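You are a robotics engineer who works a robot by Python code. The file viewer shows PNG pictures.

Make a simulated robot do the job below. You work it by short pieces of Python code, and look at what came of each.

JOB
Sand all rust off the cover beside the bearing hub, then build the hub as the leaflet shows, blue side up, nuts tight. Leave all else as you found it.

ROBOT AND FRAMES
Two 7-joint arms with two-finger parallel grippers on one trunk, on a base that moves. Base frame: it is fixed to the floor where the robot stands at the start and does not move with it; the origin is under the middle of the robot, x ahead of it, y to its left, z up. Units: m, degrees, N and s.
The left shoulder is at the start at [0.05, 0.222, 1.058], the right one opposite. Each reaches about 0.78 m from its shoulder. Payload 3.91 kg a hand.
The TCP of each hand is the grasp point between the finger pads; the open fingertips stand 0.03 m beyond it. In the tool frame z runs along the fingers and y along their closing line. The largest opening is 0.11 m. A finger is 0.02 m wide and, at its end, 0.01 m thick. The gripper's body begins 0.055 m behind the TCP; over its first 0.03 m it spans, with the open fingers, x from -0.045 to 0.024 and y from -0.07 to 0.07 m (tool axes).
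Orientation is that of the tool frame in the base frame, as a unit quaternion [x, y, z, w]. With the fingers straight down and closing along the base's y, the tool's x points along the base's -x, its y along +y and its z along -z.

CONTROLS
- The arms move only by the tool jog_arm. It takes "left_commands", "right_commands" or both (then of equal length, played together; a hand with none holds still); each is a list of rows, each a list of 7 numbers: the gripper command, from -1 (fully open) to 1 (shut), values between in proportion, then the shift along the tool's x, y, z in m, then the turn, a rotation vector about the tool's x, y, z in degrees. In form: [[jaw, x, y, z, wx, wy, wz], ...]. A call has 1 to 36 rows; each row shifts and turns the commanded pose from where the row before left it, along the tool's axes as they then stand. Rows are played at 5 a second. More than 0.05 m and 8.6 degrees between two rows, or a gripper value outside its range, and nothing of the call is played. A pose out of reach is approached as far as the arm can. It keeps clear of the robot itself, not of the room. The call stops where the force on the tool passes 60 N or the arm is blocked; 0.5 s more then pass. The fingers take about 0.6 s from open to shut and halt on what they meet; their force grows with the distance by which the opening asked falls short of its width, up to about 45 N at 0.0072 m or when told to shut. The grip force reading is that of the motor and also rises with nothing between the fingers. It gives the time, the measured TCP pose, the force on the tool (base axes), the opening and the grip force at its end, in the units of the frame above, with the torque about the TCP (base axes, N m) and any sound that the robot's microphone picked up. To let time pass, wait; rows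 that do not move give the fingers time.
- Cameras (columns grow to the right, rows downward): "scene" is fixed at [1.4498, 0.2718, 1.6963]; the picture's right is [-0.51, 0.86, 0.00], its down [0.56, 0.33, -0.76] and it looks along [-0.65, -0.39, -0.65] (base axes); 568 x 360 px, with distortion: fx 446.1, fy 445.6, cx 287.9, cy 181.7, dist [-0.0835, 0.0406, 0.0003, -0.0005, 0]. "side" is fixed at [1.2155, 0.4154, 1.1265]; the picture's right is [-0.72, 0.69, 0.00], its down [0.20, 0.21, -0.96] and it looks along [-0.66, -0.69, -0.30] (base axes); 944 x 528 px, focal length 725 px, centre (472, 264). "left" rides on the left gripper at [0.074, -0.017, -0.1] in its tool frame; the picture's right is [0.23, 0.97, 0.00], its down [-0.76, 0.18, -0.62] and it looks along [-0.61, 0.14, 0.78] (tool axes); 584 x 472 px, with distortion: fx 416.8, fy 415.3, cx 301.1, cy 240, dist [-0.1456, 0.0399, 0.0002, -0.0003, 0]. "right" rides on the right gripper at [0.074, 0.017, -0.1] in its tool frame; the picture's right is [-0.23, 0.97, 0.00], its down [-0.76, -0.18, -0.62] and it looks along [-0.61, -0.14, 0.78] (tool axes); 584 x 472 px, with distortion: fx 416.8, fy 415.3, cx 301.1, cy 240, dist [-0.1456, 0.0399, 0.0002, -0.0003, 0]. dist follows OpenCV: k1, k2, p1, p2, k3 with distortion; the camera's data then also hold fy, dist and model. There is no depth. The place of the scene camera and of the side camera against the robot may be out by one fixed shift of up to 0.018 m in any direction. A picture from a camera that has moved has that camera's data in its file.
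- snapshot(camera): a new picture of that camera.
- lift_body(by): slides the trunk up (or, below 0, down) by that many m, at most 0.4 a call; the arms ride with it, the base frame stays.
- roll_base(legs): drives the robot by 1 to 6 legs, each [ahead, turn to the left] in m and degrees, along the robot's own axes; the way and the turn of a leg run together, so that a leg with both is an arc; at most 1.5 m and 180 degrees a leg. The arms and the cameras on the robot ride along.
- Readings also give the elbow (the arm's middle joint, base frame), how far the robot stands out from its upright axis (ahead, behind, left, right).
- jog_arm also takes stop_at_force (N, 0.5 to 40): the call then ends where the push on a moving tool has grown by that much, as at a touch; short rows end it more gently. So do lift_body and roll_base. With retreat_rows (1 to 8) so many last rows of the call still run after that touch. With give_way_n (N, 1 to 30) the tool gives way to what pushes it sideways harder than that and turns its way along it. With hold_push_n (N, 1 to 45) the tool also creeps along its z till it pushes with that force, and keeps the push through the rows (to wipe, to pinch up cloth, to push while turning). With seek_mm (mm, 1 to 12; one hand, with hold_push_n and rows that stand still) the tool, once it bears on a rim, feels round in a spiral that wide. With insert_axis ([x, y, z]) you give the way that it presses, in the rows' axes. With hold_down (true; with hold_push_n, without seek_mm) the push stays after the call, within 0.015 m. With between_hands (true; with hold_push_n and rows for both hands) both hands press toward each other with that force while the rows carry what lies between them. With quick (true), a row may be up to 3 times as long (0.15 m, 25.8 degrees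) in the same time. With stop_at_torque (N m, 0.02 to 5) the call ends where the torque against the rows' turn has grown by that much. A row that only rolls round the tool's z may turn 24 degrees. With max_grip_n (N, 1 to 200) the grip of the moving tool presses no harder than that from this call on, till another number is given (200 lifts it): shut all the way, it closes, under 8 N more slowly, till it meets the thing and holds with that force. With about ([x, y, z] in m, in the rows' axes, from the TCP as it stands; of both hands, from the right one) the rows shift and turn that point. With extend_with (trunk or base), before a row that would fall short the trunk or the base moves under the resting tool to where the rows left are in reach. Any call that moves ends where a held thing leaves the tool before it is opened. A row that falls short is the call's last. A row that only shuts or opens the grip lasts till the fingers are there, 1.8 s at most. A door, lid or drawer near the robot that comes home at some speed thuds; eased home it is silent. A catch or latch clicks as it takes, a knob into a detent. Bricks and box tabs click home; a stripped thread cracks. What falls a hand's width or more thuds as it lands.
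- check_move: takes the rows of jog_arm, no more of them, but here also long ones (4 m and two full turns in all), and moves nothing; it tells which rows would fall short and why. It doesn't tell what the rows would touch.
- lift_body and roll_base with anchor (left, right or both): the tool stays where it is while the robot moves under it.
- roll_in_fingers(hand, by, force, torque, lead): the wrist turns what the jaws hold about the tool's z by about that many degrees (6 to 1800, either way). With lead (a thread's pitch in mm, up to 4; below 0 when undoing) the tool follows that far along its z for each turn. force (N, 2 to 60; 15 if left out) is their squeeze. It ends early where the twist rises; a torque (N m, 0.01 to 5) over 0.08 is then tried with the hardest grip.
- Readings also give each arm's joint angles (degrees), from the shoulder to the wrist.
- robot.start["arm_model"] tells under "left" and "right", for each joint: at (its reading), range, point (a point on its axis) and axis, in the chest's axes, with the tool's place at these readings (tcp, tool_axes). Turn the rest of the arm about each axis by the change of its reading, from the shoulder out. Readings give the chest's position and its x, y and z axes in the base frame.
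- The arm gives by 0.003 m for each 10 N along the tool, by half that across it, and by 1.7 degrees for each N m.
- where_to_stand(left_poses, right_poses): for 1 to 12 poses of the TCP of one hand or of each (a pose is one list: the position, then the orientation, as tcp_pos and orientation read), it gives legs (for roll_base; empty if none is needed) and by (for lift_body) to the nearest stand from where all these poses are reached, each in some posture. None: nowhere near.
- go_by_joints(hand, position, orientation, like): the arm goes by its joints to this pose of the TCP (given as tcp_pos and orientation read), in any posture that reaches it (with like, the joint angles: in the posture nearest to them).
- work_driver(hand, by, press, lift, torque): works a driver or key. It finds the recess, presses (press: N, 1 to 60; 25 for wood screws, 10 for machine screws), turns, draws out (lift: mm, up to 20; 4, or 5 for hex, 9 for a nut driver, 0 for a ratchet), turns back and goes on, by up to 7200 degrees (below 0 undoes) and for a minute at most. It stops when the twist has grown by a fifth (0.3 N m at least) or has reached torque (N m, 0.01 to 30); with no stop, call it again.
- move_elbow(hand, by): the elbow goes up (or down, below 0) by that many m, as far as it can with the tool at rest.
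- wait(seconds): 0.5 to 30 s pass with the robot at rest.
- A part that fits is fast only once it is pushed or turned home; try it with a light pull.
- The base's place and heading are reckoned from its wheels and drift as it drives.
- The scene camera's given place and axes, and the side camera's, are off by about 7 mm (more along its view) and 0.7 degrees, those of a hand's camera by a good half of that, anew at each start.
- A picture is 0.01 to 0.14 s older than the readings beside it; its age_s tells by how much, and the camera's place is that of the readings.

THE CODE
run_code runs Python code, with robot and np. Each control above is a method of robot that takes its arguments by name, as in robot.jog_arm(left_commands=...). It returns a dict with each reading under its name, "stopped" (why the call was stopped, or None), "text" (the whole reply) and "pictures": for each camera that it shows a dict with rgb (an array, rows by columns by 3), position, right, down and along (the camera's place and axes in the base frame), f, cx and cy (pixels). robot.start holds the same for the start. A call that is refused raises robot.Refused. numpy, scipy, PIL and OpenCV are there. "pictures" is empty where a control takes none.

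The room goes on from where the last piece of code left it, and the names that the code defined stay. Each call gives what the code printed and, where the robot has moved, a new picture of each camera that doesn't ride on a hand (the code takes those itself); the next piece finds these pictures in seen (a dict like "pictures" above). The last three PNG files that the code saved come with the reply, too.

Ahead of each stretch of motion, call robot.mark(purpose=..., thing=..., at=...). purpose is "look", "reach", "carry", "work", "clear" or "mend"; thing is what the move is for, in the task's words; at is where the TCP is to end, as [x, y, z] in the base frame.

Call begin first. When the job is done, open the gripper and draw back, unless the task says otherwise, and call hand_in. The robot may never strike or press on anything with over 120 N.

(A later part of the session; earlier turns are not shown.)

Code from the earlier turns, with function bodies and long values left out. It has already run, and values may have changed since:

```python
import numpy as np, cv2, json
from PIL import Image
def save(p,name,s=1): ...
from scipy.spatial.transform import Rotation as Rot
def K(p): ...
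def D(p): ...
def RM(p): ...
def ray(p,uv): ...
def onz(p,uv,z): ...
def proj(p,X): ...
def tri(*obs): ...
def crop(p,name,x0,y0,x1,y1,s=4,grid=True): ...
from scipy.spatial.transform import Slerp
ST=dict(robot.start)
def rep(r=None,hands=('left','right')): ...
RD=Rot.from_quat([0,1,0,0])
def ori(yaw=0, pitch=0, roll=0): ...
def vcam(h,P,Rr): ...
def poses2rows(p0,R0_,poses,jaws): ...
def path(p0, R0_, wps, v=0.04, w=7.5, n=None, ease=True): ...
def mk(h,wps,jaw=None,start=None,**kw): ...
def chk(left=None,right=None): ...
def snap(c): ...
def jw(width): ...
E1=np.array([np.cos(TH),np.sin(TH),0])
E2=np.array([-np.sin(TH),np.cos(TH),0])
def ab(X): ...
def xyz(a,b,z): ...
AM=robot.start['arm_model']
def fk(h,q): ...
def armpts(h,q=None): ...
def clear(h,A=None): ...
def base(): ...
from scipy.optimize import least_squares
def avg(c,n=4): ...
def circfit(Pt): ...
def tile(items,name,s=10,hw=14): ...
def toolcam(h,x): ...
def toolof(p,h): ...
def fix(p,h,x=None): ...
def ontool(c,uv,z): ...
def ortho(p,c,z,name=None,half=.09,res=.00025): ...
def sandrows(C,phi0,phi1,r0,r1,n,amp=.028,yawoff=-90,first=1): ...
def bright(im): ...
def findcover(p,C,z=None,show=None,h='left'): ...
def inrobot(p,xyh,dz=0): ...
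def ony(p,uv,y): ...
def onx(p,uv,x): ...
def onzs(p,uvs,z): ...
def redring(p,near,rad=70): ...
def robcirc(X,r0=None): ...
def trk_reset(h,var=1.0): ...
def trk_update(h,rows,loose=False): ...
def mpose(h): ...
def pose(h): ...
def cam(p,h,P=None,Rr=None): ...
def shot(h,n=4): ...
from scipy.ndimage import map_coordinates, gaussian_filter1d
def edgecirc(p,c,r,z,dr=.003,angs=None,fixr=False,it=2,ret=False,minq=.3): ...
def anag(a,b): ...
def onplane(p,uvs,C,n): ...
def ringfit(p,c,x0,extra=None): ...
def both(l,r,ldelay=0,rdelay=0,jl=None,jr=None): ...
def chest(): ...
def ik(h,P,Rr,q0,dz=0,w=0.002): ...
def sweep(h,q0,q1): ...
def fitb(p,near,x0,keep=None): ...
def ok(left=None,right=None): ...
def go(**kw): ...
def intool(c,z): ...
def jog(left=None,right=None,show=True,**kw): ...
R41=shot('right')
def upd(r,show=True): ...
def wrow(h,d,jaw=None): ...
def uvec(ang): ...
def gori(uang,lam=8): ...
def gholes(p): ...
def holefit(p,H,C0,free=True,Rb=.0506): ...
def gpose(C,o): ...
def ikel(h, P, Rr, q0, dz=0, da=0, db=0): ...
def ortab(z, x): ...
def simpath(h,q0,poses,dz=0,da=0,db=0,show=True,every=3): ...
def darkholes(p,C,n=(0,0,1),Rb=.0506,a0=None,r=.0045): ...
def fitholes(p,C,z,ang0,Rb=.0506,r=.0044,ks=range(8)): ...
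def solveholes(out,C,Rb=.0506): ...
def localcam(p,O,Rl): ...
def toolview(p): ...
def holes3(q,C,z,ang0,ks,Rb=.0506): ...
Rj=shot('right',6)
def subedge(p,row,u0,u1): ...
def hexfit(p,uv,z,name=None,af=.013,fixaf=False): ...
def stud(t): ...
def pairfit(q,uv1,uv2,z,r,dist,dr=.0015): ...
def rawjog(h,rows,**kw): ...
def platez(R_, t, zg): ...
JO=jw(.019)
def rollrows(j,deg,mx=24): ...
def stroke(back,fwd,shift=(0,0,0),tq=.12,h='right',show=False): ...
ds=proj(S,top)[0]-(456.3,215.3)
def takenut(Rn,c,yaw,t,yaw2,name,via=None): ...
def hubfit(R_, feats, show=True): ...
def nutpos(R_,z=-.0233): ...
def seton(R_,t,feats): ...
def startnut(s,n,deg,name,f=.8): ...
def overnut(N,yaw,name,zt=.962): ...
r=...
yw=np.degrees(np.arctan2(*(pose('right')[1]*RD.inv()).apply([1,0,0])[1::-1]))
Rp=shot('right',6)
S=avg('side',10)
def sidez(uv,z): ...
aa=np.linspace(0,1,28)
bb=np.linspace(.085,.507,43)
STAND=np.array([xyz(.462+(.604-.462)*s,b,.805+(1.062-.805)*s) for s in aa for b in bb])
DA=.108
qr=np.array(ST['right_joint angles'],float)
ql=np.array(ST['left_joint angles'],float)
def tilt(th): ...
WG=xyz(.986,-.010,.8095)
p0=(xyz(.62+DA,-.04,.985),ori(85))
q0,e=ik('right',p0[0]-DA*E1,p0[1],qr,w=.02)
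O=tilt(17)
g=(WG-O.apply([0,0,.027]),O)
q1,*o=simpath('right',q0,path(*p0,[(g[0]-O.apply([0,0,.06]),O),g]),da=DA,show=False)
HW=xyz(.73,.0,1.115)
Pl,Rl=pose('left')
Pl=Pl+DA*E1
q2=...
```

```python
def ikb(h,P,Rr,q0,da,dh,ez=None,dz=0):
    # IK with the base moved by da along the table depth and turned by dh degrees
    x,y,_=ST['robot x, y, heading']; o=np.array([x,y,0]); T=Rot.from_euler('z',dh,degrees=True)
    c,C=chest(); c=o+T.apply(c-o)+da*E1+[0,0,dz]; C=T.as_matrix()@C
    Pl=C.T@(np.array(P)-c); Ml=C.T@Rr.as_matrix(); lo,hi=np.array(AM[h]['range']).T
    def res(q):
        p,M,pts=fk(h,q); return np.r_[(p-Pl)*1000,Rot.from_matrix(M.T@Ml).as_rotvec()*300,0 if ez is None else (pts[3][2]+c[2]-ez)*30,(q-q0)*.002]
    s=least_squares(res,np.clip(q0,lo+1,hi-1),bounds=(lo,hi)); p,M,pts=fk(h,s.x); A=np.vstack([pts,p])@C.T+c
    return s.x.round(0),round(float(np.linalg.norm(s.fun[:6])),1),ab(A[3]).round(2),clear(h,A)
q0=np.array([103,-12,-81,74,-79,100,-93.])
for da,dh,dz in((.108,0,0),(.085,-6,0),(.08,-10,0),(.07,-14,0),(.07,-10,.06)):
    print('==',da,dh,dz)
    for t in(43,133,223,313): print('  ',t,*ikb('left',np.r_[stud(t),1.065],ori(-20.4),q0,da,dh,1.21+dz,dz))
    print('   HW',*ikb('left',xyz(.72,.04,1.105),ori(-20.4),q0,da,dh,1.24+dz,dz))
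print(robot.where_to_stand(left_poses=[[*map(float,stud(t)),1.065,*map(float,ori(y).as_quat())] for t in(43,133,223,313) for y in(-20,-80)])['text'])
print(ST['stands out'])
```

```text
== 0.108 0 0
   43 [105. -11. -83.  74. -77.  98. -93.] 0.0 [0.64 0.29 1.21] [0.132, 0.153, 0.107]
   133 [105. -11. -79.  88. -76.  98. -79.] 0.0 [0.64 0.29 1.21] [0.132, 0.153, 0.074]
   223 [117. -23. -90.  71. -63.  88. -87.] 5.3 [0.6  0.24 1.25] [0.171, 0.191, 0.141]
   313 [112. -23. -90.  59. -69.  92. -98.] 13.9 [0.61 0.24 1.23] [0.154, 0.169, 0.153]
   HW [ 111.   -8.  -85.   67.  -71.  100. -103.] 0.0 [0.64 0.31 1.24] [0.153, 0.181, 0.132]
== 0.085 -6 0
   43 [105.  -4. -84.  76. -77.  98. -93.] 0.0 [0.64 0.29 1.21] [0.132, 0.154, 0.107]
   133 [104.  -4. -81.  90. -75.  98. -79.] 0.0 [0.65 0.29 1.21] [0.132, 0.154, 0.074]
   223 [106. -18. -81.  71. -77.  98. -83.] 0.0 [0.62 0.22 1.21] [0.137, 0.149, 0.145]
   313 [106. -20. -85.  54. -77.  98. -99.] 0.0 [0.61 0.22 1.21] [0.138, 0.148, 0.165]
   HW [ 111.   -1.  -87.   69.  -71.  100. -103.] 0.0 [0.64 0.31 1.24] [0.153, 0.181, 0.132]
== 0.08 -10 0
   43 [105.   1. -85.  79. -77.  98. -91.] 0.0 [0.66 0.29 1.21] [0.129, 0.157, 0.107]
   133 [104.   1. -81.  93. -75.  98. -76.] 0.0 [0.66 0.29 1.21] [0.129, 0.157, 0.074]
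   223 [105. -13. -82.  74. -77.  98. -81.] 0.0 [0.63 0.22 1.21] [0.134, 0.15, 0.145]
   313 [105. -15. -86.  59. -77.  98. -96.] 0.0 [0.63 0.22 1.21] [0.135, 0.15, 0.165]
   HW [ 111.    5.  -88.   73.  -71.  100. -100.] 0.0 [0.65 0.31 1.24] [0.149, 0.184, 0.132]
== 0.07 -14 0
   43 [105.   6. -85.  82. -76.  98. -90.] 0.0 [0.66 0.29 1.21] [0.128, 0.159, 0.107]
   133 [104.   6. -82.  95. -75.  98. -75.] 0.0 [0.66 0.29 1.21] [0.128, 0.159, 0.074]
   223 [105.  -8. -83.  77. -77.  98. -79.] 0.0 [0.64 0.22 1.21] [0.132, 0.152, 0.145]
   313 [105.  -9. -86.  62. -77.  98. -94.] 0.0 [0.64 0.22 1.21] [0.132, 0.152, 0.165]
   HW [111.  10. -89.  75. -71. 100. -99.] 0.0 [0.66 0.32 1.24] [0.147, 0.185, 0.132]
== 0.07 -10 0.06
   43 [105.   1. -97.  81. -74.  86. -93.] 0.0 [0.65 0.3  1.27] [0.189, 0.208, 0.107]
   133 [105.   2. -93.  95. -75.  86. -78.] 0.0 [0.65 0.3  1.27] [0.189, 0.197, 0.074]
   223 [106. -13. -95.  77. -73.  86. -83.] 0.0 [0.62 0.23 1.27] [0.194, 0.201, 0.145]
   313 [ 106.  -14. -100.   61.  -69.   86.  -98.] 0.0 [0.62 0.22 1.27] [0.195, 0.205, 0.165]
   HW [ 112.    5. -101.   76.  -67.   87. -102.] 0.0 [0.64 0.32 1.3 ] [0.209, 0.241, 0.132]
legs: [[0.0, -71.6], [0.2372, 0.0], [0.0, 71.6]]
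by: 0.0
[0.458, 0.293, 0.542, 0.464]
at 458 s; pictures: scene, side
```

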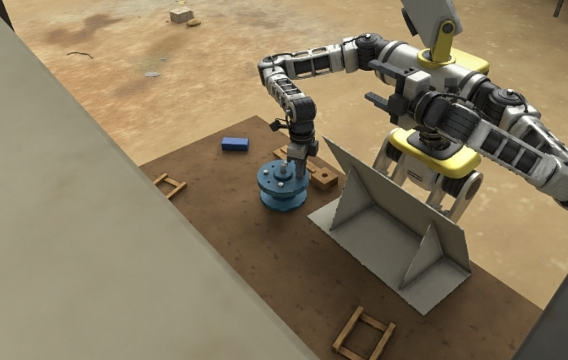

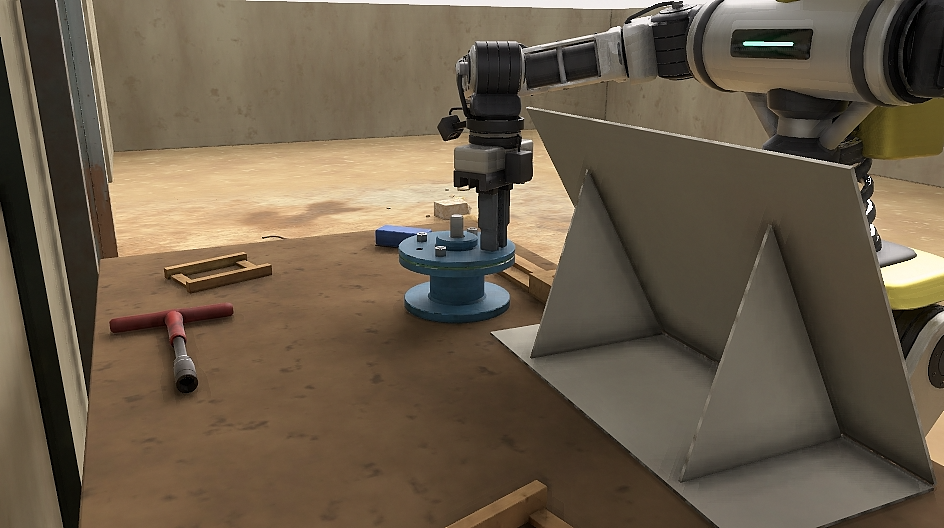

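```python
P,Rr=pose('right')
robot.mark(purpose='clear',thing='fourth nut',at=[float(v) for v in xyz(.625,-.035,.985)])
rows=[[JO,0,0,0,0,0,0]]+mk('right',[(P+[0,0,.028],Rr),(xyz(.61,-.005,.968),Rr),(xyz(.625,-.035,.985),ori(88))],jaw=JO,v=.022)
r=go(right=rows,max_grip_n=200)
Rq=shot('right',6); save(bright(Rq['rgb']),'a.png',2)
robot.mark(purpose='reach',thing='socket wrench',at=[float(v) for v in g[0]])
r=robot.roll_base(legs=[[.108,0]]); upd(r); trk_reset('left'); trk_reset('right'); print(base(),clear('left'),clear('right'))
Rr1=shot('right',6); save(bright(Rr1['rgb']),'b.png',1)
```

```text
t 460.8 stopped: None
  right [0.5711, -0.2519, 0.9845] [-0.693, 0.721, 0.0, 0.0] F [-0.4, -0.3, 0.2] T [0.0, 0.0, -0.01] w 0.0186 g 0.1 J [81.2, 46.4, -70.9, 110.4, 88.7, -104.0, -44.7] elb [0.3526, -0.4252, 1.107]
  extra {"right joints allow a turn about the tool's z of": [210.0, -120.0], 'stops so far': 1}
  trk right [ 0.5723 -0.2513  0.9847] [-87.86   0.     0.  ]
t 462.2 stopped: None
  left [0.7333, -0.0247, 1.2602] [-0.127, -0.695, 0.696, 0.128] F [0.2, 0.3, -0.3] T [0.02, 0.0, 0.0] w 0.0639 g 0.1 J [89.6, 60.5, -63.8, 112.2, -17.8, 43.2, -143.8] elb [0.7075, 0.3969, 1.1401]
  right [0.6724, -0.287, 0.9829] [-0.693, 0.721, 0.0, -0.001] F [0.8, 0.3, -0.6] T [0.05, 0.02, -0.01] w 0.0186 g 0.0 J [81.2, 46.4, -71.0, 110.4, 88.7, -104.0, -44.7] elb [0.4548, -0.4609, 1.1053]
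  extra {'stops so far': 1}
(array([0.3122, 0.1448]), 0.5999999999999979) [0.149, 0.129, 0.218] [0.283, 0.208, 0.175]
at 462 s; pictures: scene, side, a.png, b.png
```

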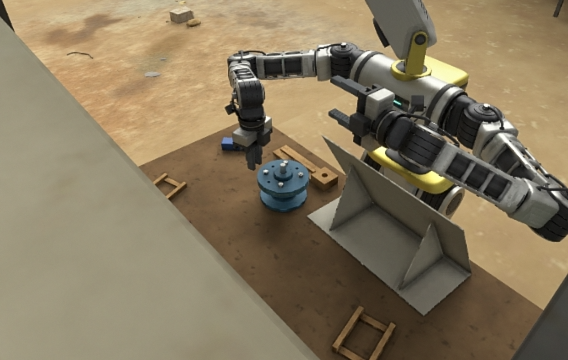

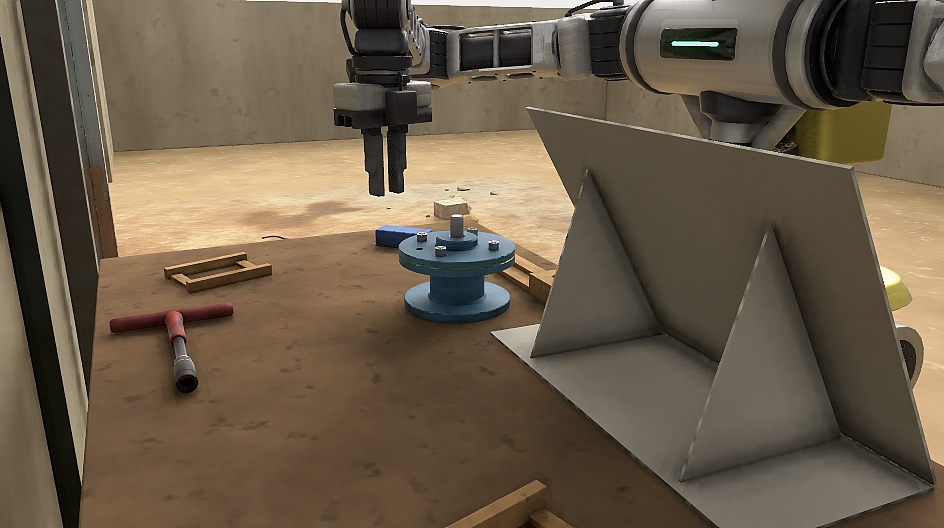

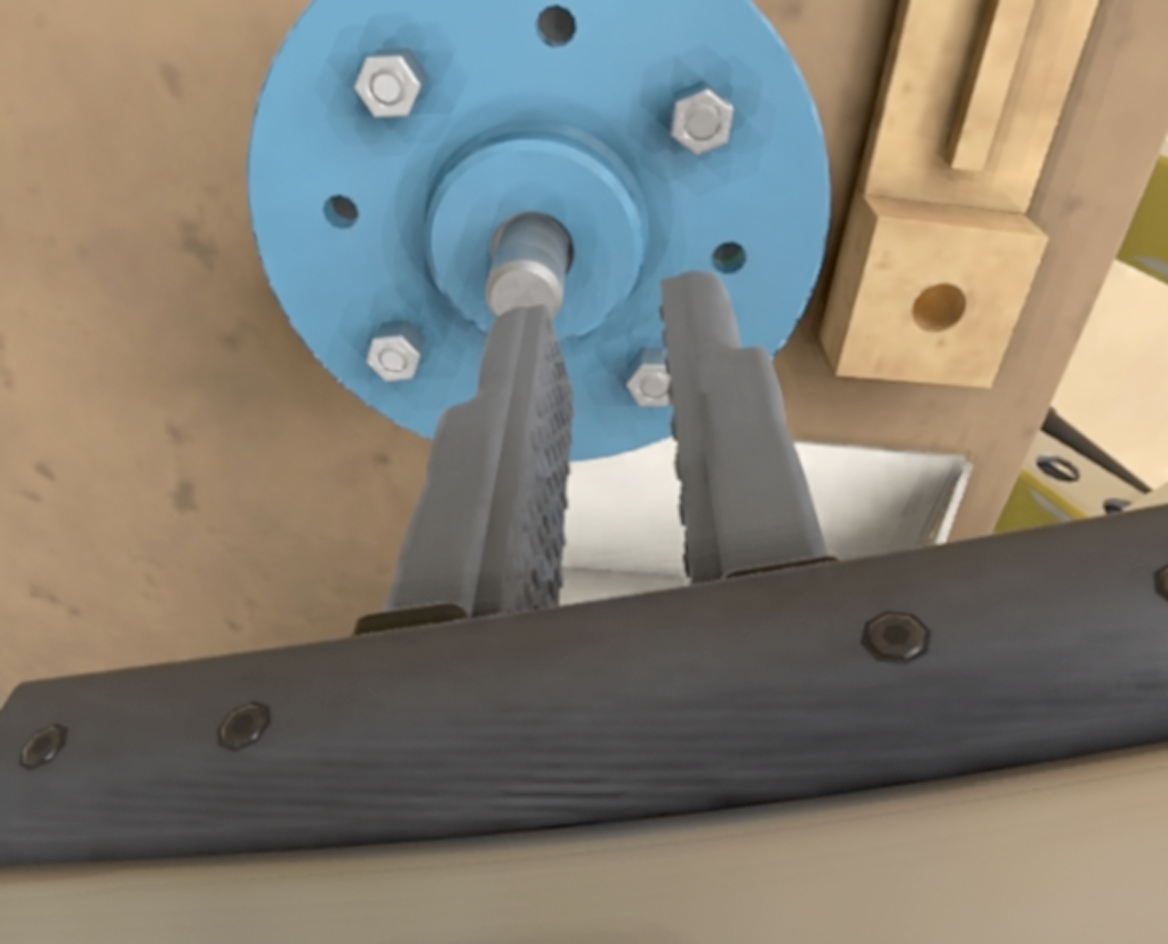

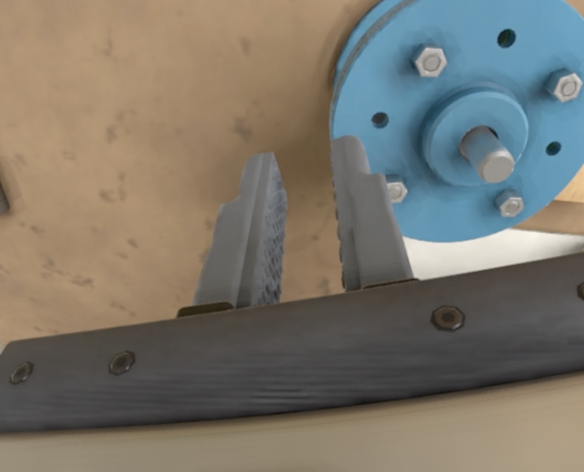

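```python
def hexfit2(p,c0,z,name=None,angs=None):
    im=np.asarray(p['rgb']).astype(float); c0=np.array(c0[:2])
    for it in range(2):
        an=np.radians(np.arange(0,360,4.) if angs is None else np.array(angs,float)); U=np.c_[np.cos(an),np.sin(an)]; rr=np.linspace(.0052,.0095,61)
        X=c0+U[:,None]*rr[None,:,None]; q=proj(p,np.c_[X.reshape(-1,2),np.full(X.size//2,z)]).reshape(len(an),61,2)
        pr=map_coordinates(im[...,0],[q[...,1],q[...,0]],order=3,mode='nearest')
        g=-gaussian_filter1d(pr,1.5,axis=1,order=1); j=g[:,3:-3].argmax(1)+3; Pt=c0+U*rr[j][:,None]
        def res(x):
            N=np.c_[np.cos(x[2]+np.arange(6)*np.pi/3),np.sin(x[2]+np.arange(6)*np.pi/3)]; return ((Pt-x[:2])@N.T).max(1)-x[3]/2
        best=min((least_squares(res,[*c0,t,.013],loss='cauchy',f_scale=.0002,x_scale=[.001,.001,.1,.001]) for t in np.radians([0,15,30,45])),key=lambda s:s.cost); x=best.x; c0=x[:2]
    return x[:2].round(4),round(np.degrees(x[2])%60,1),round(x[3],4),int((np.abs(best.fun)<.0003).sum())
for p,L_ in((Rq,((313,(193.5,44)),(223,(351,60.5)),(43,(196,180)))),(Rr1,((313,(430.5,61.5)),(223,(565,87)),(133,(510.5,207))))):
    for t,uv in L_: print(t,hexfit2(p,onz(p,uv,.888),.888),stud(t).round(4))
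qr=np.array(ST['right_joint angles'],float)
for th in(15,17,19):
    O=tilt(th); g=(WG-O.apply([0,0,.027]),O); print(th,simpath('right',qr,path(*pose('right'),[(g[0]-O.apply([0,0,.05]),O),g]),show=False))
O=tilt(17); g=(WG-O.apply([0,0,.027]),O); pre=(g[0]-O.apply([0,0,.035]),O)
rows=mk('right',[(g[0]-O.apply([0,0,.09]),O),pre],jaw=jw(.028),v=.03)
ok(right=rows+[[rows[-1][0],0,0,.04,0,0,0]])
r=go(right=rows)
Rw1=shot('right',6); save(bright(Rw1['rgb']),'b.png',2); crop(avg('side',6),'a.png',90,230,290,410,5)
```

```text
313 (array([ 0.614 , -0.2928]), np.float64(15.0), np.float64(0.0132), 90) [ 0.6126 -0.2945]
223 (array([ 0.5475, -0.2658]), np.float64(39.1), np.float64(0.0131), 88) [ 0.5465 -0.2672]
43 (array([ 0.6412, -0.2261]), np.float64(21.0), np.float64(0.0134), 90) [ 0.6399 -0.2284]
313 (array([ 0.6117, -0.2926]), np.float64(14.6), np.float64(0.013), 90) [ 0.6126 -0.2945]
223 (array([ 0.5453, -0.2655]), np.float64(39.1), np.float64(0.0129), 89) [ 0.5465 -0.2672]
133 (array([ 0.5723, -0.1989]), np.float64(12.2), np.float64(0.0133), 86) [ 0.5738 -0.2011]
15 (array([ 75.6,   8.2, -77.8,  29.7,  68.4, -68.6, -67. ]), array([0.178, 0.189, 0.19 ]), np.float64(11.900000000000006), 0.01)
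17 (array([ 74.7,  11.1, -78.2,  35.7,  66.5, -67.5, -63.4]), array([0.189, 0.202, 0.189]), np.float64(11.900000000000006), 0)
19 (array([ 74. ,  13.4, -78.4,  40.6,  64.6, -66.4, -60.3]), array([0.198, 0.211, 0.19 ]), np.float64(12.099999999999994), 0)
t 465.4 stopped: None
  right [0.9044, -0.346, 0.8708] [-0.564, 0.813, -0.12, 0.083] F [-0.5, -0.4, -0.1] T [0.01, 0.02, 0.02] w 0.0276 g 0.0 J [75.3, 15.3, -75.9, 45.4, 64.3, -72.5, -59.1] elb [0.5649, -0.3557, 1.0745]
  extra {"right joints allow a turn about the tool's z of": [240.0, -110.0], 'stops so far': 1}
  trk right [ 0.9041 -0.3463  0.8699] [-6.955e+01  1.000e-02  1.689e+01]
at 465 s; pictures: scene, side, b.png, a.png
```

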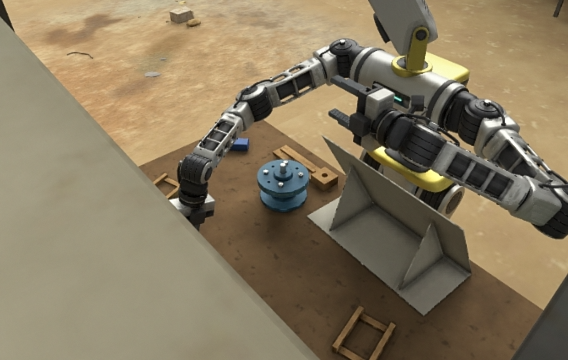

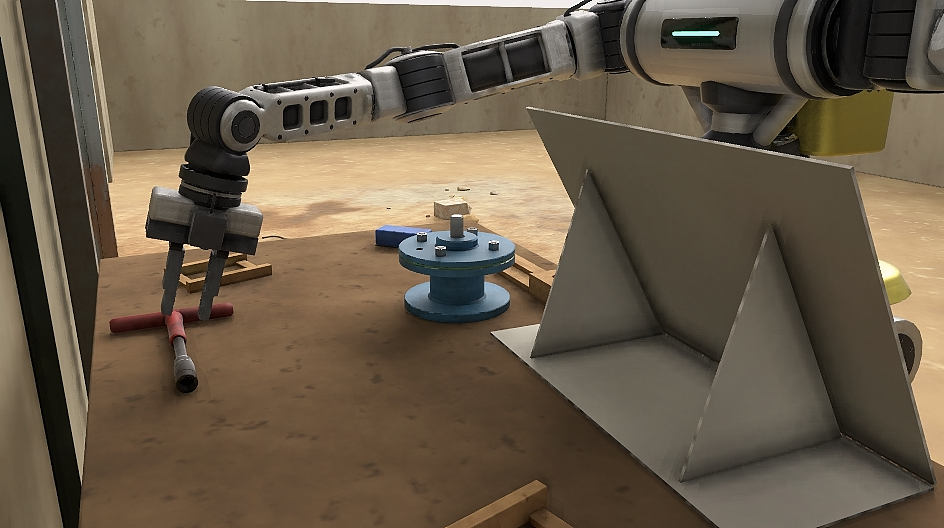

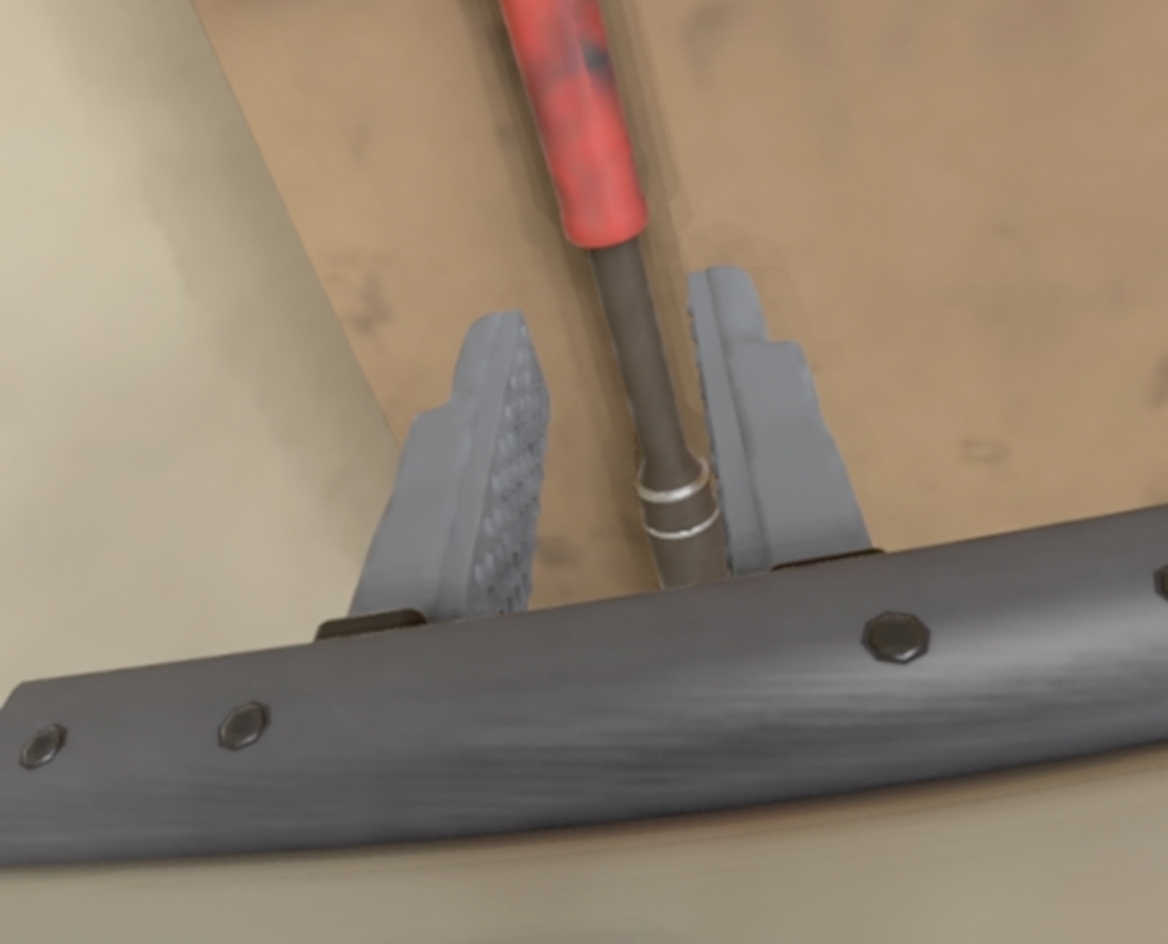

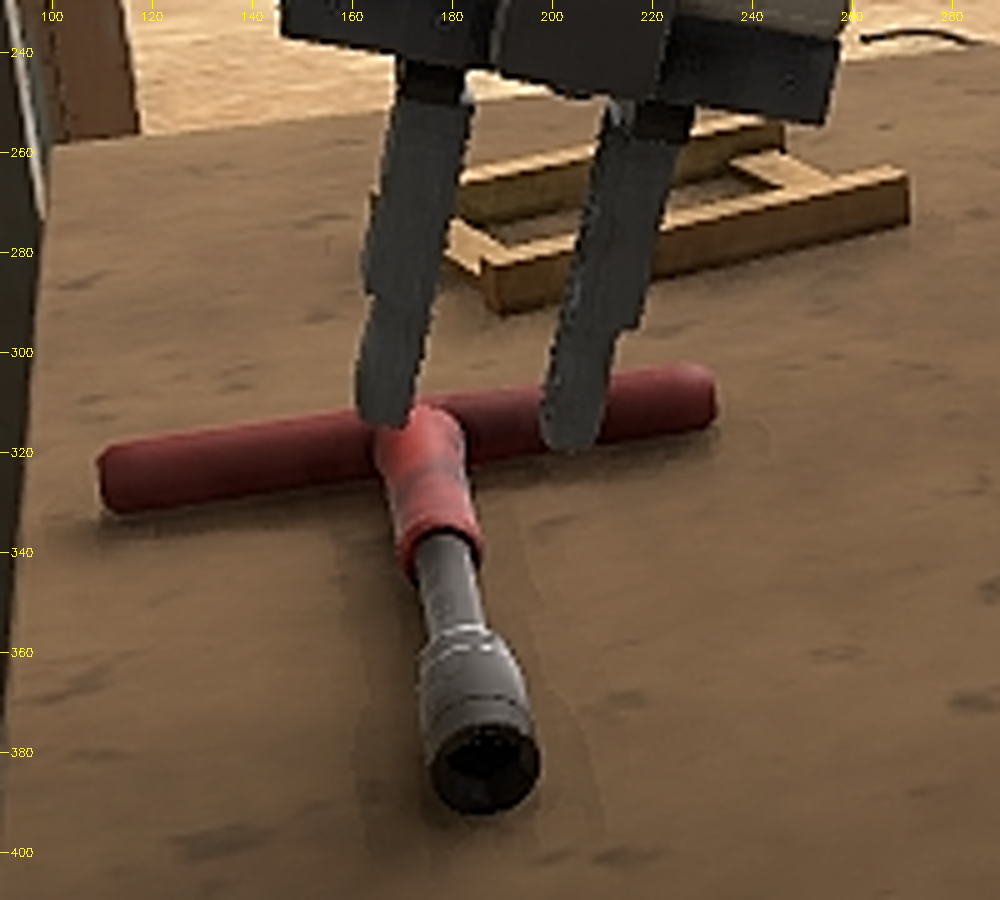

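```python
def edges_row(p,v,u0,u1,ch=0):
    g=np.asarray(p['rgb']).astype(float)[v-1:v+2,u0:u1,ch].mean(0); d=np.diff(g); out=[]
    for i in(d.argmin(),d.argmax()):
        s=slice(max(i-1,0),i+2); w=np.abs(d[s]); out.append(u0+.5+(np.arange(len(d))[s]*w).sum()/w.sum())
    return out
for z in(.808,.810,.812):
    L_=[]
    for v,u0,u1 in((132,290,328),(160,297,334),(190,305,341),(215,311,346)):
        a,b=edges_row(Rw1,v,u0,u1); A=onz(Rw1,(a,v),z);B=onz(Rw1,(b,v),z); L_.append(ab((A+B)/2)); w=abs((A-B)@E1)
        print(z,v,round(a,1),round(b,1),L_[-1].round(4),round(w,4))
    L_=np.array(L_); print('slope deg',np.degrees(np.arctan(np.polyfit(L_[:,1],L_[:,0],1)[0])))
print('sleeve end',ab(onz(Rw1,(303,122),.817)),'socket shoulder',ab(onz(Rw1,(335,248),.819)))
print(ab(pose('right')[0]),ab(pose('right')[0]+pose('right')[1].apply([0,0,.062])))
```

```text
0.808 132 296.4 321.5 [ 0.9862 -0.0084  0.808 ] 0.0111
0.808 160 303.5 327.5 [0.9863 0.0052 0.808 ] 0.0111
0.808 190 311.4 334.6 [0.9862 0.0211 0.808 ] 0.0112
0.808 215 316.5 340.7 [0.9863 0.0356 0.808 ] 0.0122
slope deg 0.07354282334679427
0.81 132 296.4 321.5 [ 0.9854 -0.0094  0.81  ] 0.0109
0.81 160 303.5 327.5 [0.9855 0.0041 0.81  ] 0.0109
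0.81 190 311.4 334.6 [0.9854 0.0198 0.81  ] 0.011
0.81 215 316.5 340.7 [0.9855 0.0341 0.81  ] 0.012
slope deg 0.07446363232816006
0.812 132 296.4 321.5 [ 0.9846 -0.0103  0.812 ] 0.0108
0.812 160 303.5 327.5 [0.9847 0.003  0.812 ] 0.0108
0.812 190 311.4 334.6 [0.9846 0.0185 0.812 ] 0.0109
0.812 215 316.5 340.7 [0.9847 0.0326 0.812 ] 0.0118
slope deg 0.07544058335122937
sleeve end [ 0.984  -0.0171  0.817 ] socket shoulder [0.9825 0.0471 0.819 ]
[ 0.9681 -0.0095  0.8699] [ 0.9861 -0.0095  0.8106]
at 465 s; pictures: none, as the robot has not moved
```

```python
O=tilt(15); WG=xyz(.9855,-.002,.810); g=(WG-O.apply([0,0,.026]),O)
rows=mk('right',[(g[0]-O.apply([0,0,.008]),O)],jaw=jw(.020),v=.012)
ok(right=rows+[[rows[-1][0],0,0,.013,0,0,0]])
r=jog(right=rows)
r=jog(right=[[jw(.020),0,0,.0015,0,0,0]]*9,stop_at_force=2.5)
Rw2=shot('right',6); save(bright(Rw2['rgb']),'b.png',2); crop(avg('side',6),'a.png',130,290,240,400,8)
print(ab(pose('right')[0]+pose('right')[1].apply([0,0,.03])))
```

```text
t 466.6 stopped: None
  right [0.9146, -0.3428, 0.8432] [-0.565, 0.814, -0.106, 0.077] F [0.2, -0.5, 0.0] T [-0.01, -0.01, -0.01] w 0.0196 g 0.0 J [74.3, 8.3, -75.1, 31.4, 65.3, -69.4, -65.7] elb [0.5813, -0.3183, 1.0693]
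  extra {"right joints allow a turn about the tool's z of": [240.0, -100.0], 'stops so far': 1}
  trk right [ 0.9147 -0.3425  0.843 ] [-69.59  -0.11  15.02]
t 469.0 stopped: stopped in row 9 (right hand): the force on the tool changed by as much as was asked; the commanded pose now lies on the row's line, as far along as the tool got
  right [0.9164, -0.3446, 0.8329] [-0.565, 0.814, -0.106, 0.076] F [-1.3, 0.6, 1.0] T [-0.01, 0.08, 0.02] w 0.0196 g 0.2 J [73.9, 6.0, -74.6, 26.6, 65.3, -67.6, -68.0] elb [0.5851, -0.3122, 1.0657]
  extra {"right joints allow a turn about the tool's z of": [240.0, -100.0], 'stops so far': 1, 'stopped in row 9 (right hand)': "the force on the tool changed by as much as was asked; the commanded pose now lies on the row's line, as far along as the tool got"}
  trk right [ 0.917  -0.3438  0.833 ] [-69.58  -0.14  15.01]
[ 0.9871 -0.0025  0.804 ]
at 469 s; pictures: scene, side, b.png, a.png
```

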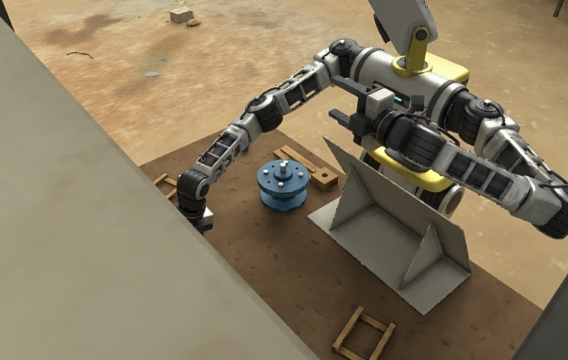

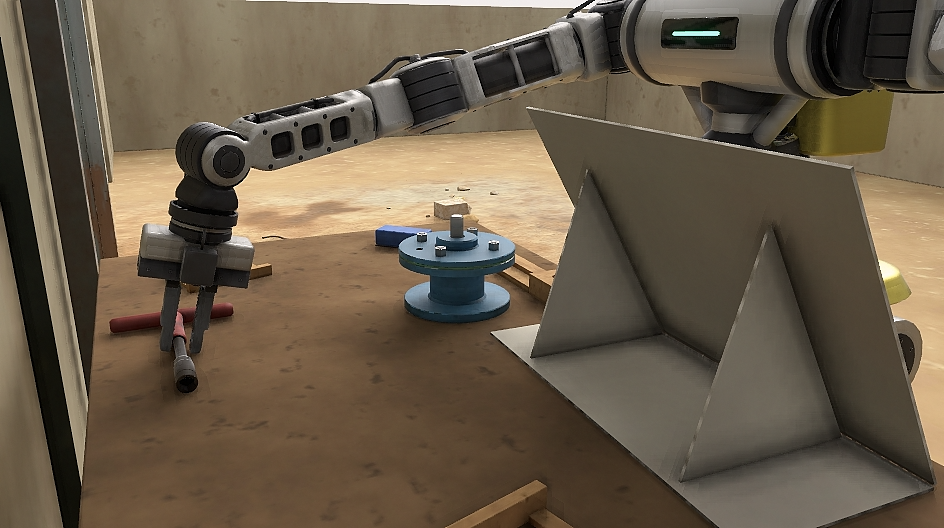

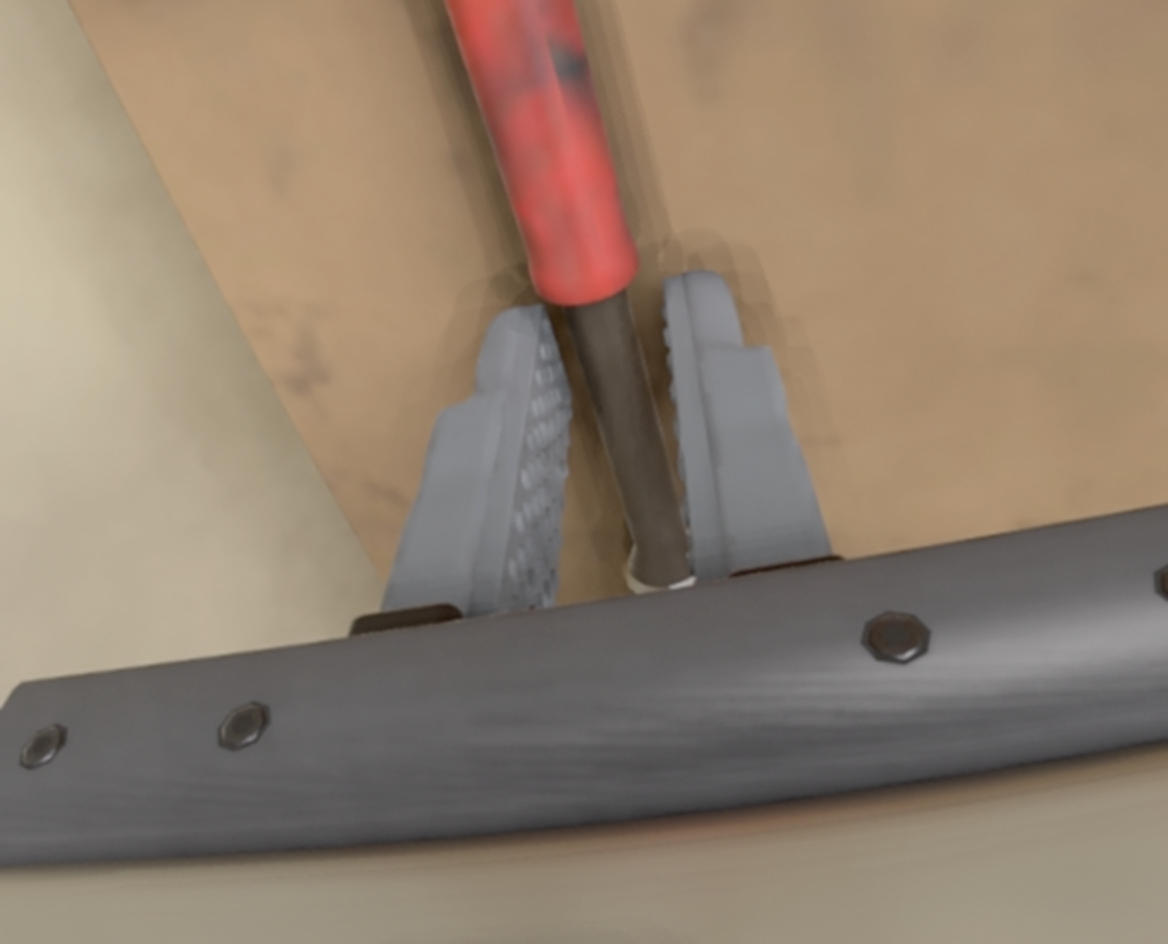

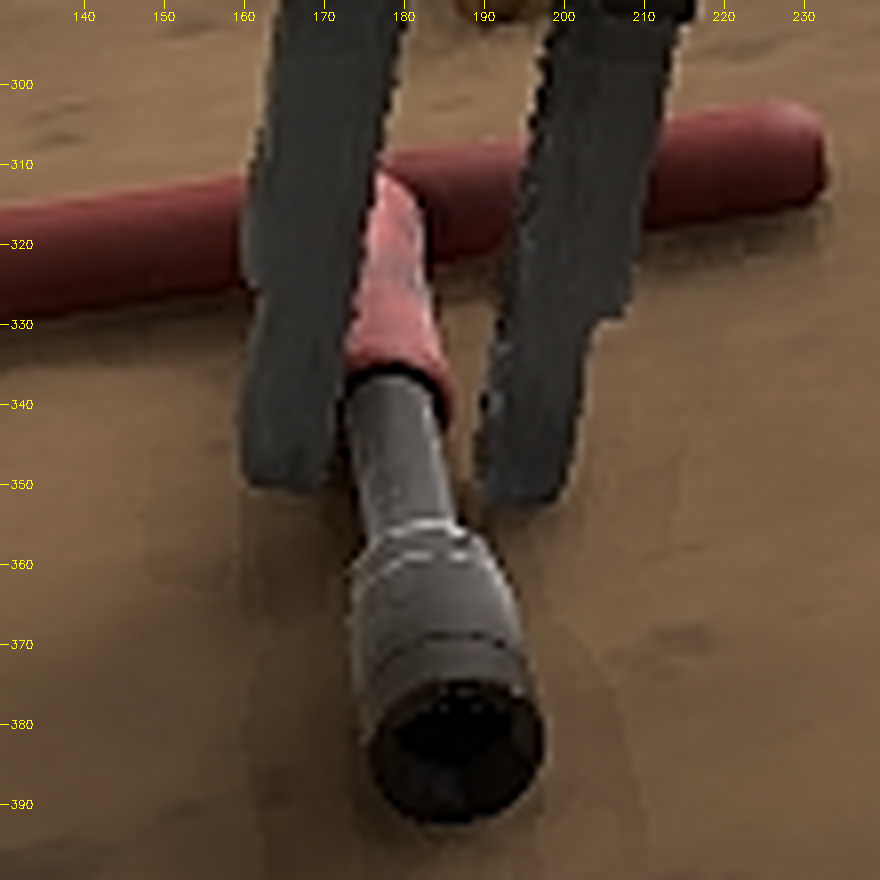

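```python
WPICK=pose('right'); SW0=avg('side',6)
robot.mark(purpose='carry',thing='socket wrench (to the left hand)',at=[float(v) for v in xyz(.71,.0,1.03)])
r=jog(right=[[1,0,0,0,0,0,0]],max_grip_n=200)
r=go(right=[wrow('right',np.array([0,0,z])-.25*z*E1,1) for z in(.004,.01,.016,.016)])
Rw3=shot('right',6); save(bright(Rw3['rgb']),'b.png',1); crop(avg('side',8),'a.png',90,240,260,380,6)
```

```text
t 469.7 stopped: None
  right [0.9165, -0.3447, 0.8333] [-0.567, 0.814, -0.107, 0.076] F [0.7, 0.4, 1.3] T [0.05, 0.05, 0.0] w 0.0105 g 45.3 J [74.0, 5.9, -74.6, 26.5, 65.3, -67.6, -68.3] elb [0.5874, -0.3094, 1.0672]
  extra {'left_mean force': [-0.01, 0.03, 0.31], 'right_mean force': [0.19, -0.04, 1.13], "right joints allow a turn about the tool's z of": [240.0, -100.0], 'stops so far': 1}
  trk right [ 0.9168 -0.344   0.8331] [-69.62  -0.14  15.03]
t 471.1 stopped: None
  right [0.9053, -0.3408, 0.8797] [-0.565, 0.814, -0.106, 0.077] F [0.2, 0.1, -1.7] T [0.09, 0.0, 0.02] w 0.0104 g 45.0 J [75.9, 13.8, -73.8, 43.4, 64.4, -75.3, -60.6] elb [0.5724, -0.347, 1.0771]
  extra {"right joints allow a turn about the tool's z of": [240.0, -110.0], 'stops so far': 1}
  trk right [ 0.9059 -0.3402  0.8794] [-69.61  -0.18  15.03]
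at 471 s; pictures: scene, side, b.png, a.png
```

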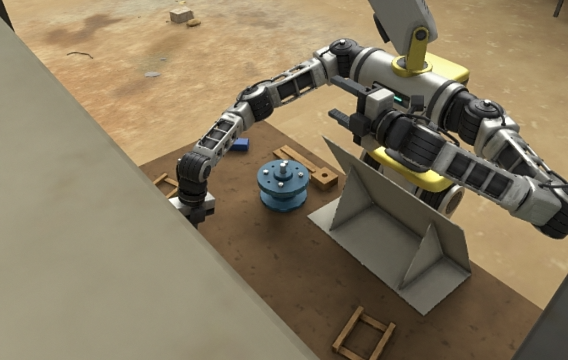

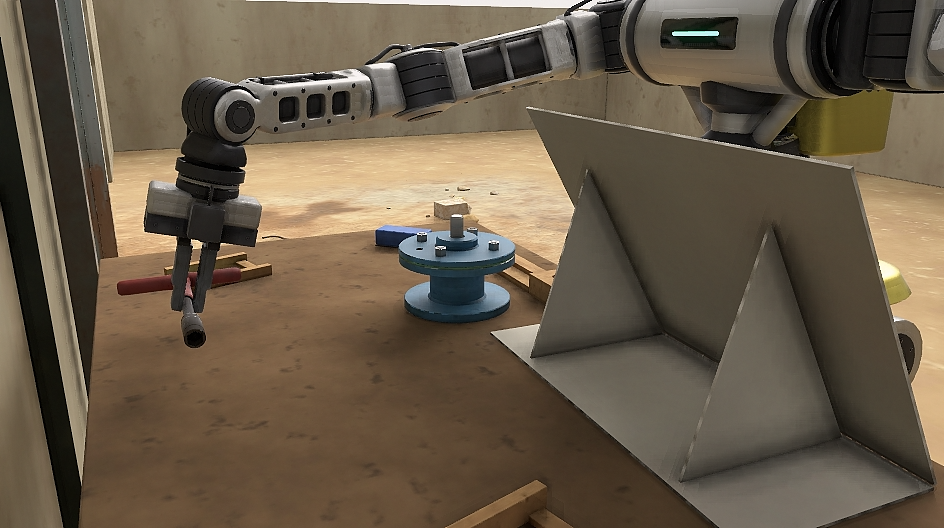

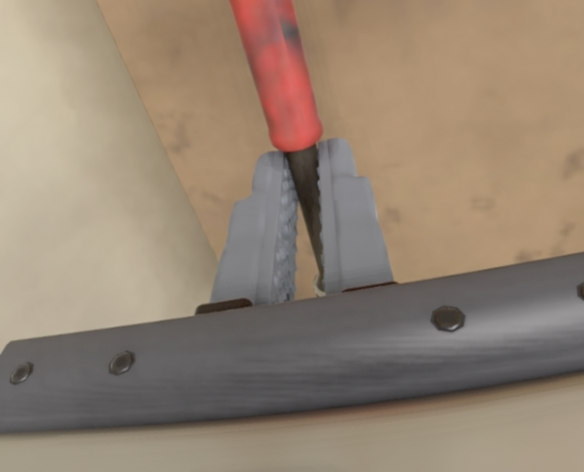

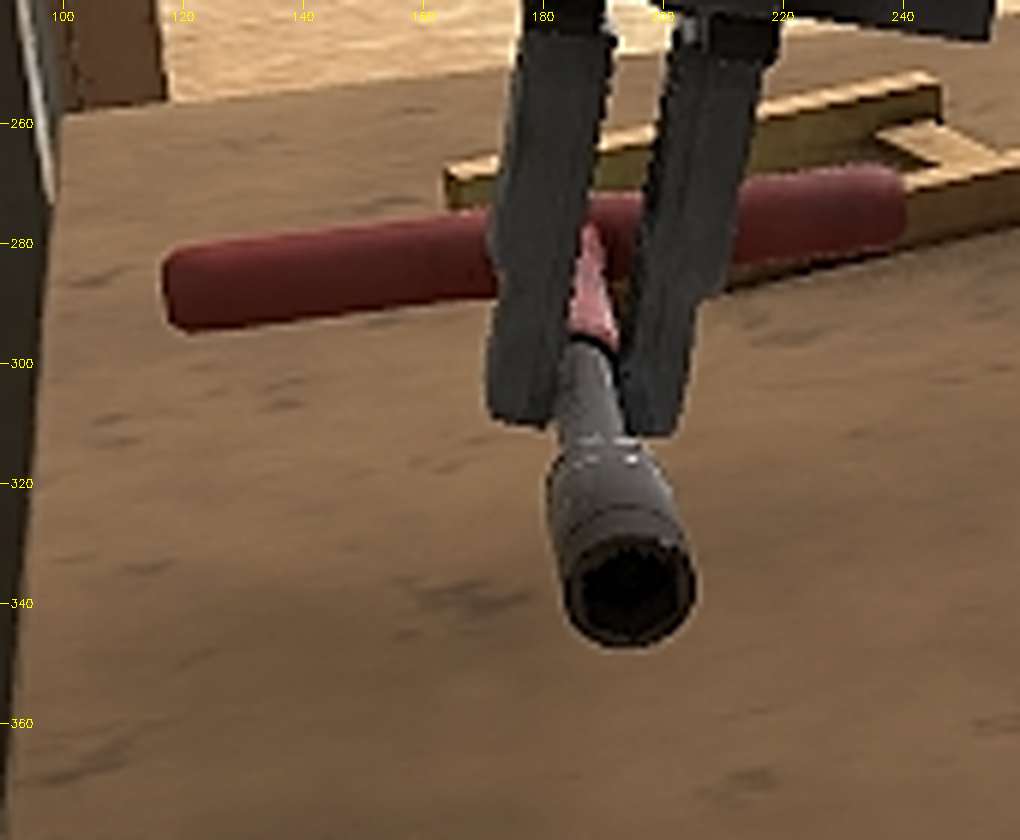

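```python
Sx=avg('side',30); g_=np.asarray(Sx['rgb']).astype(float)[325:352,181:208].mean(2)
Sy=np.asarray(S['rgb']).astype(float)[370:397,173:200].mean(2)
im=np.hstack([cv2.resize(np.clip(x*4.5,0,255).astype(np.uint8),None,fx=22,fy=22,interpolation=cv2.INTER_CUBIC) for x in(g_,Sy)]); Image.fromarray(im).save('a.png')
P,Rr=pose('right'); print('bar dir in tool',Rr.inv().apply(E1).round(3))
def simb(h,q0,poses,da,dh,every=4):
    q=np.array(q0,float)
    for i,(P,Rr) in enumerate(poses):
        q,e,el,c=ikb(h,P,Rr,q,da,dh)
        if i%every==every-1 or i==len(poses)-1: print('   ',i,q,e,el,c)
    return q
def moved(ps,da,dh):
    x,y,_=ST['robot x, y, heading']; o=np.array([x,y,0]); T=Rot.from_euler('z',dh,degrees=True); return o+T.apply(ps[0]-o)+da*E1,T*ps[1]
da,dh=-.028,-10
pr=moved(pose('right'),da,dh); pl=moved(pose('left'),da,dh); print(ab(pr[0]),ab(pl[0]))
HW=xyz(.745,-.03,1.105)
for ang in(50,65):
    t=np.radians(ang); OH=ortab([np.cos(t),np.sin(t),0],[0,0,1]); hp=(HW-[0,0,.0895]-OH.apply([0,0,.024]),OH)
    bd=OH.apply(Rr.inv().apply(E1)); ba=np.degrees(np.arctan2(bd@E2,bd@E1)); print('==',ang,'bar table angle',ba)
    simb('right',ST['right_joint angles'],path(*pr,[(xyz(.83,-.09,1.0),Slerp([0,1],Rot.concatenate([pr[1],OH]))(.55)),hp]),da,dh)
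    OL2=ori(ba-20.4)
    simb('left',ST['left_joint angles'],path(*pl,[(HW+[0,0,.07],OL2),(HW-[0,0,.01],OL2)]),da,dh)
```

```text
bar dir in tool [ 0.    -0.966  0.259]
[ 0.9038 -0.1133  0.8794] [0.6771 0.1658 1.2602]
== 50 bar table angle 124.96519787718533
    3 [ 77.  29. -78.  76.  53. -70. -59.] 0.0 [ 0.54 -0.25  1.08] [0.31, 0.248, 0.255]
    7 [ 76.  42. -81.  99.  37. -59. -64.] 0.0 [ 0.5  -0.3   1.09] [0.336, 0.215, 0.215]
    11 [ 72.  53. -82. 112.  18. -40. -72.] 0.0 [ 0.45 -0.33  1.08] [0.345, 0.218, 0.218]
    15 [ 61.  61. -76. 116.  -7. -16. -76.] 0.0 [ 0.4  -0.35  1.07] [0.346, 0.249, 0.228]
    19 [ 39.  62. -55. 115. -22.  11. -90.] 0.0 [ 0.37 -0.35  1.03] [0.346, 0.278, 0.195]
    20 [ 38.  62. -53. 115. -22.  14. -92.] 0.0 [ 0.36 -0.35  1.03] [0.346, 0.28, 0.189]
    3 [ 118.   54.  -94.  116.  -37.   22. -103.] 0.0 [0.58 0.56 1.23] [0.167, 0.178, 0.218]
    7 [ 152.   29. -126.  110.  -35.   15.  -64.] 0.0 [0.53 0.47 1.37] [0.236, 0.275, 0.223]
    11 [ 158.    6. -133.   93.  -24.   32.  -40.] 0.0 [0.5  0.36 1.41] [0.24, 0.312, 0.229]
    15 [ 152.  -11. -137.   67.  -15.   61.  -24.] 0.0 [0.51 0.26 1.39] [0.24, 0.326, 0.229]
    19 [ 131.  -23. -133.   31.  -23.   96.   -5.] 0.0 [0.56 0.2  1.31] [0.213, 0.25, 0.217]
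    22 [ 126.  -19. -130.   46.  -30.   85.    3.] 0.0 [0.58 0.21 1.29] [0.2, 0.23, 0.185]
== 65 bar table angle 139.96519787718535
    3 [ 75.  29. -76.  75.  54. -69. -60.] 0.0 [ 0.54 -0.25  1.08] [0.31, 0.254, 0.261]
    7 [ 73.  42. -77.  97.  42. -54. -68.] 0.0 [ 0.49 -0.3   1.08] [0.336, 0.231, 0.231]
    11 [ 69.  53. -77. 107.  30. -33. -79.] 0.0 [ 0.45 -0.33  1.08] [0.345, 0.241, 0.24]
    15 [ 64.  60. -78. 108.  18.  -6. -91.] 0.0 [ 0.41 -0.35  1.07] [0.346, 0.274, 0.25]
    19 [  63.   62.  -80.  104.    7.   21. -102.] 0.0 [ 0.4  -0.35  1.07] [0.346, 0.305, 0.222]
    22 [  64.   61.  -81.  101.    1.   36. -109.] 0.0 [ 0.4  -0.35  1.08] [0.346, 0.316, 0.195]
    3 [ 117.   56.  -93.  118.  -36.   20. -105.] 0.0 [0.58 0.56 1.22] [0.162, 0.172, 0.217]
    7 [ 155.   31. -130.  114.  -28.    6.  -69.] 0.0 [0.52 0.47 1.38] [0.238, 0.261, 0.222]
    11 [ 165.    5. -140.  100.  -12.   20.  -46.] 0.0 [0.47 0.36 1.43] [0.24, 0.297, 0.229]
    15 [ 162.  -13. -145.   78.   -3.   47.  -25.] 0.0 [0.46 0.26 1.41] [0.24, 0.324, 0.231]
    19 [ 146.  -22. -147.   50.   -6.   78.   -3.] 0.0 [0.52 0.21 1.36] [0.236, 0.304, 0.224]
    23 [ 127.  -20. -129.   42.  -29.   89.   17.] 0.0 [0.58 0.21 1.3 ] [0.203, 0.236, 0.19]
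    24 [ 126.  -19. -130.   46.  -30.   85.   18.] 0.0 [0.58 0.21 1.29] [0.2, 0.231, 0.185]
at 471 s; pictures: a.png
```

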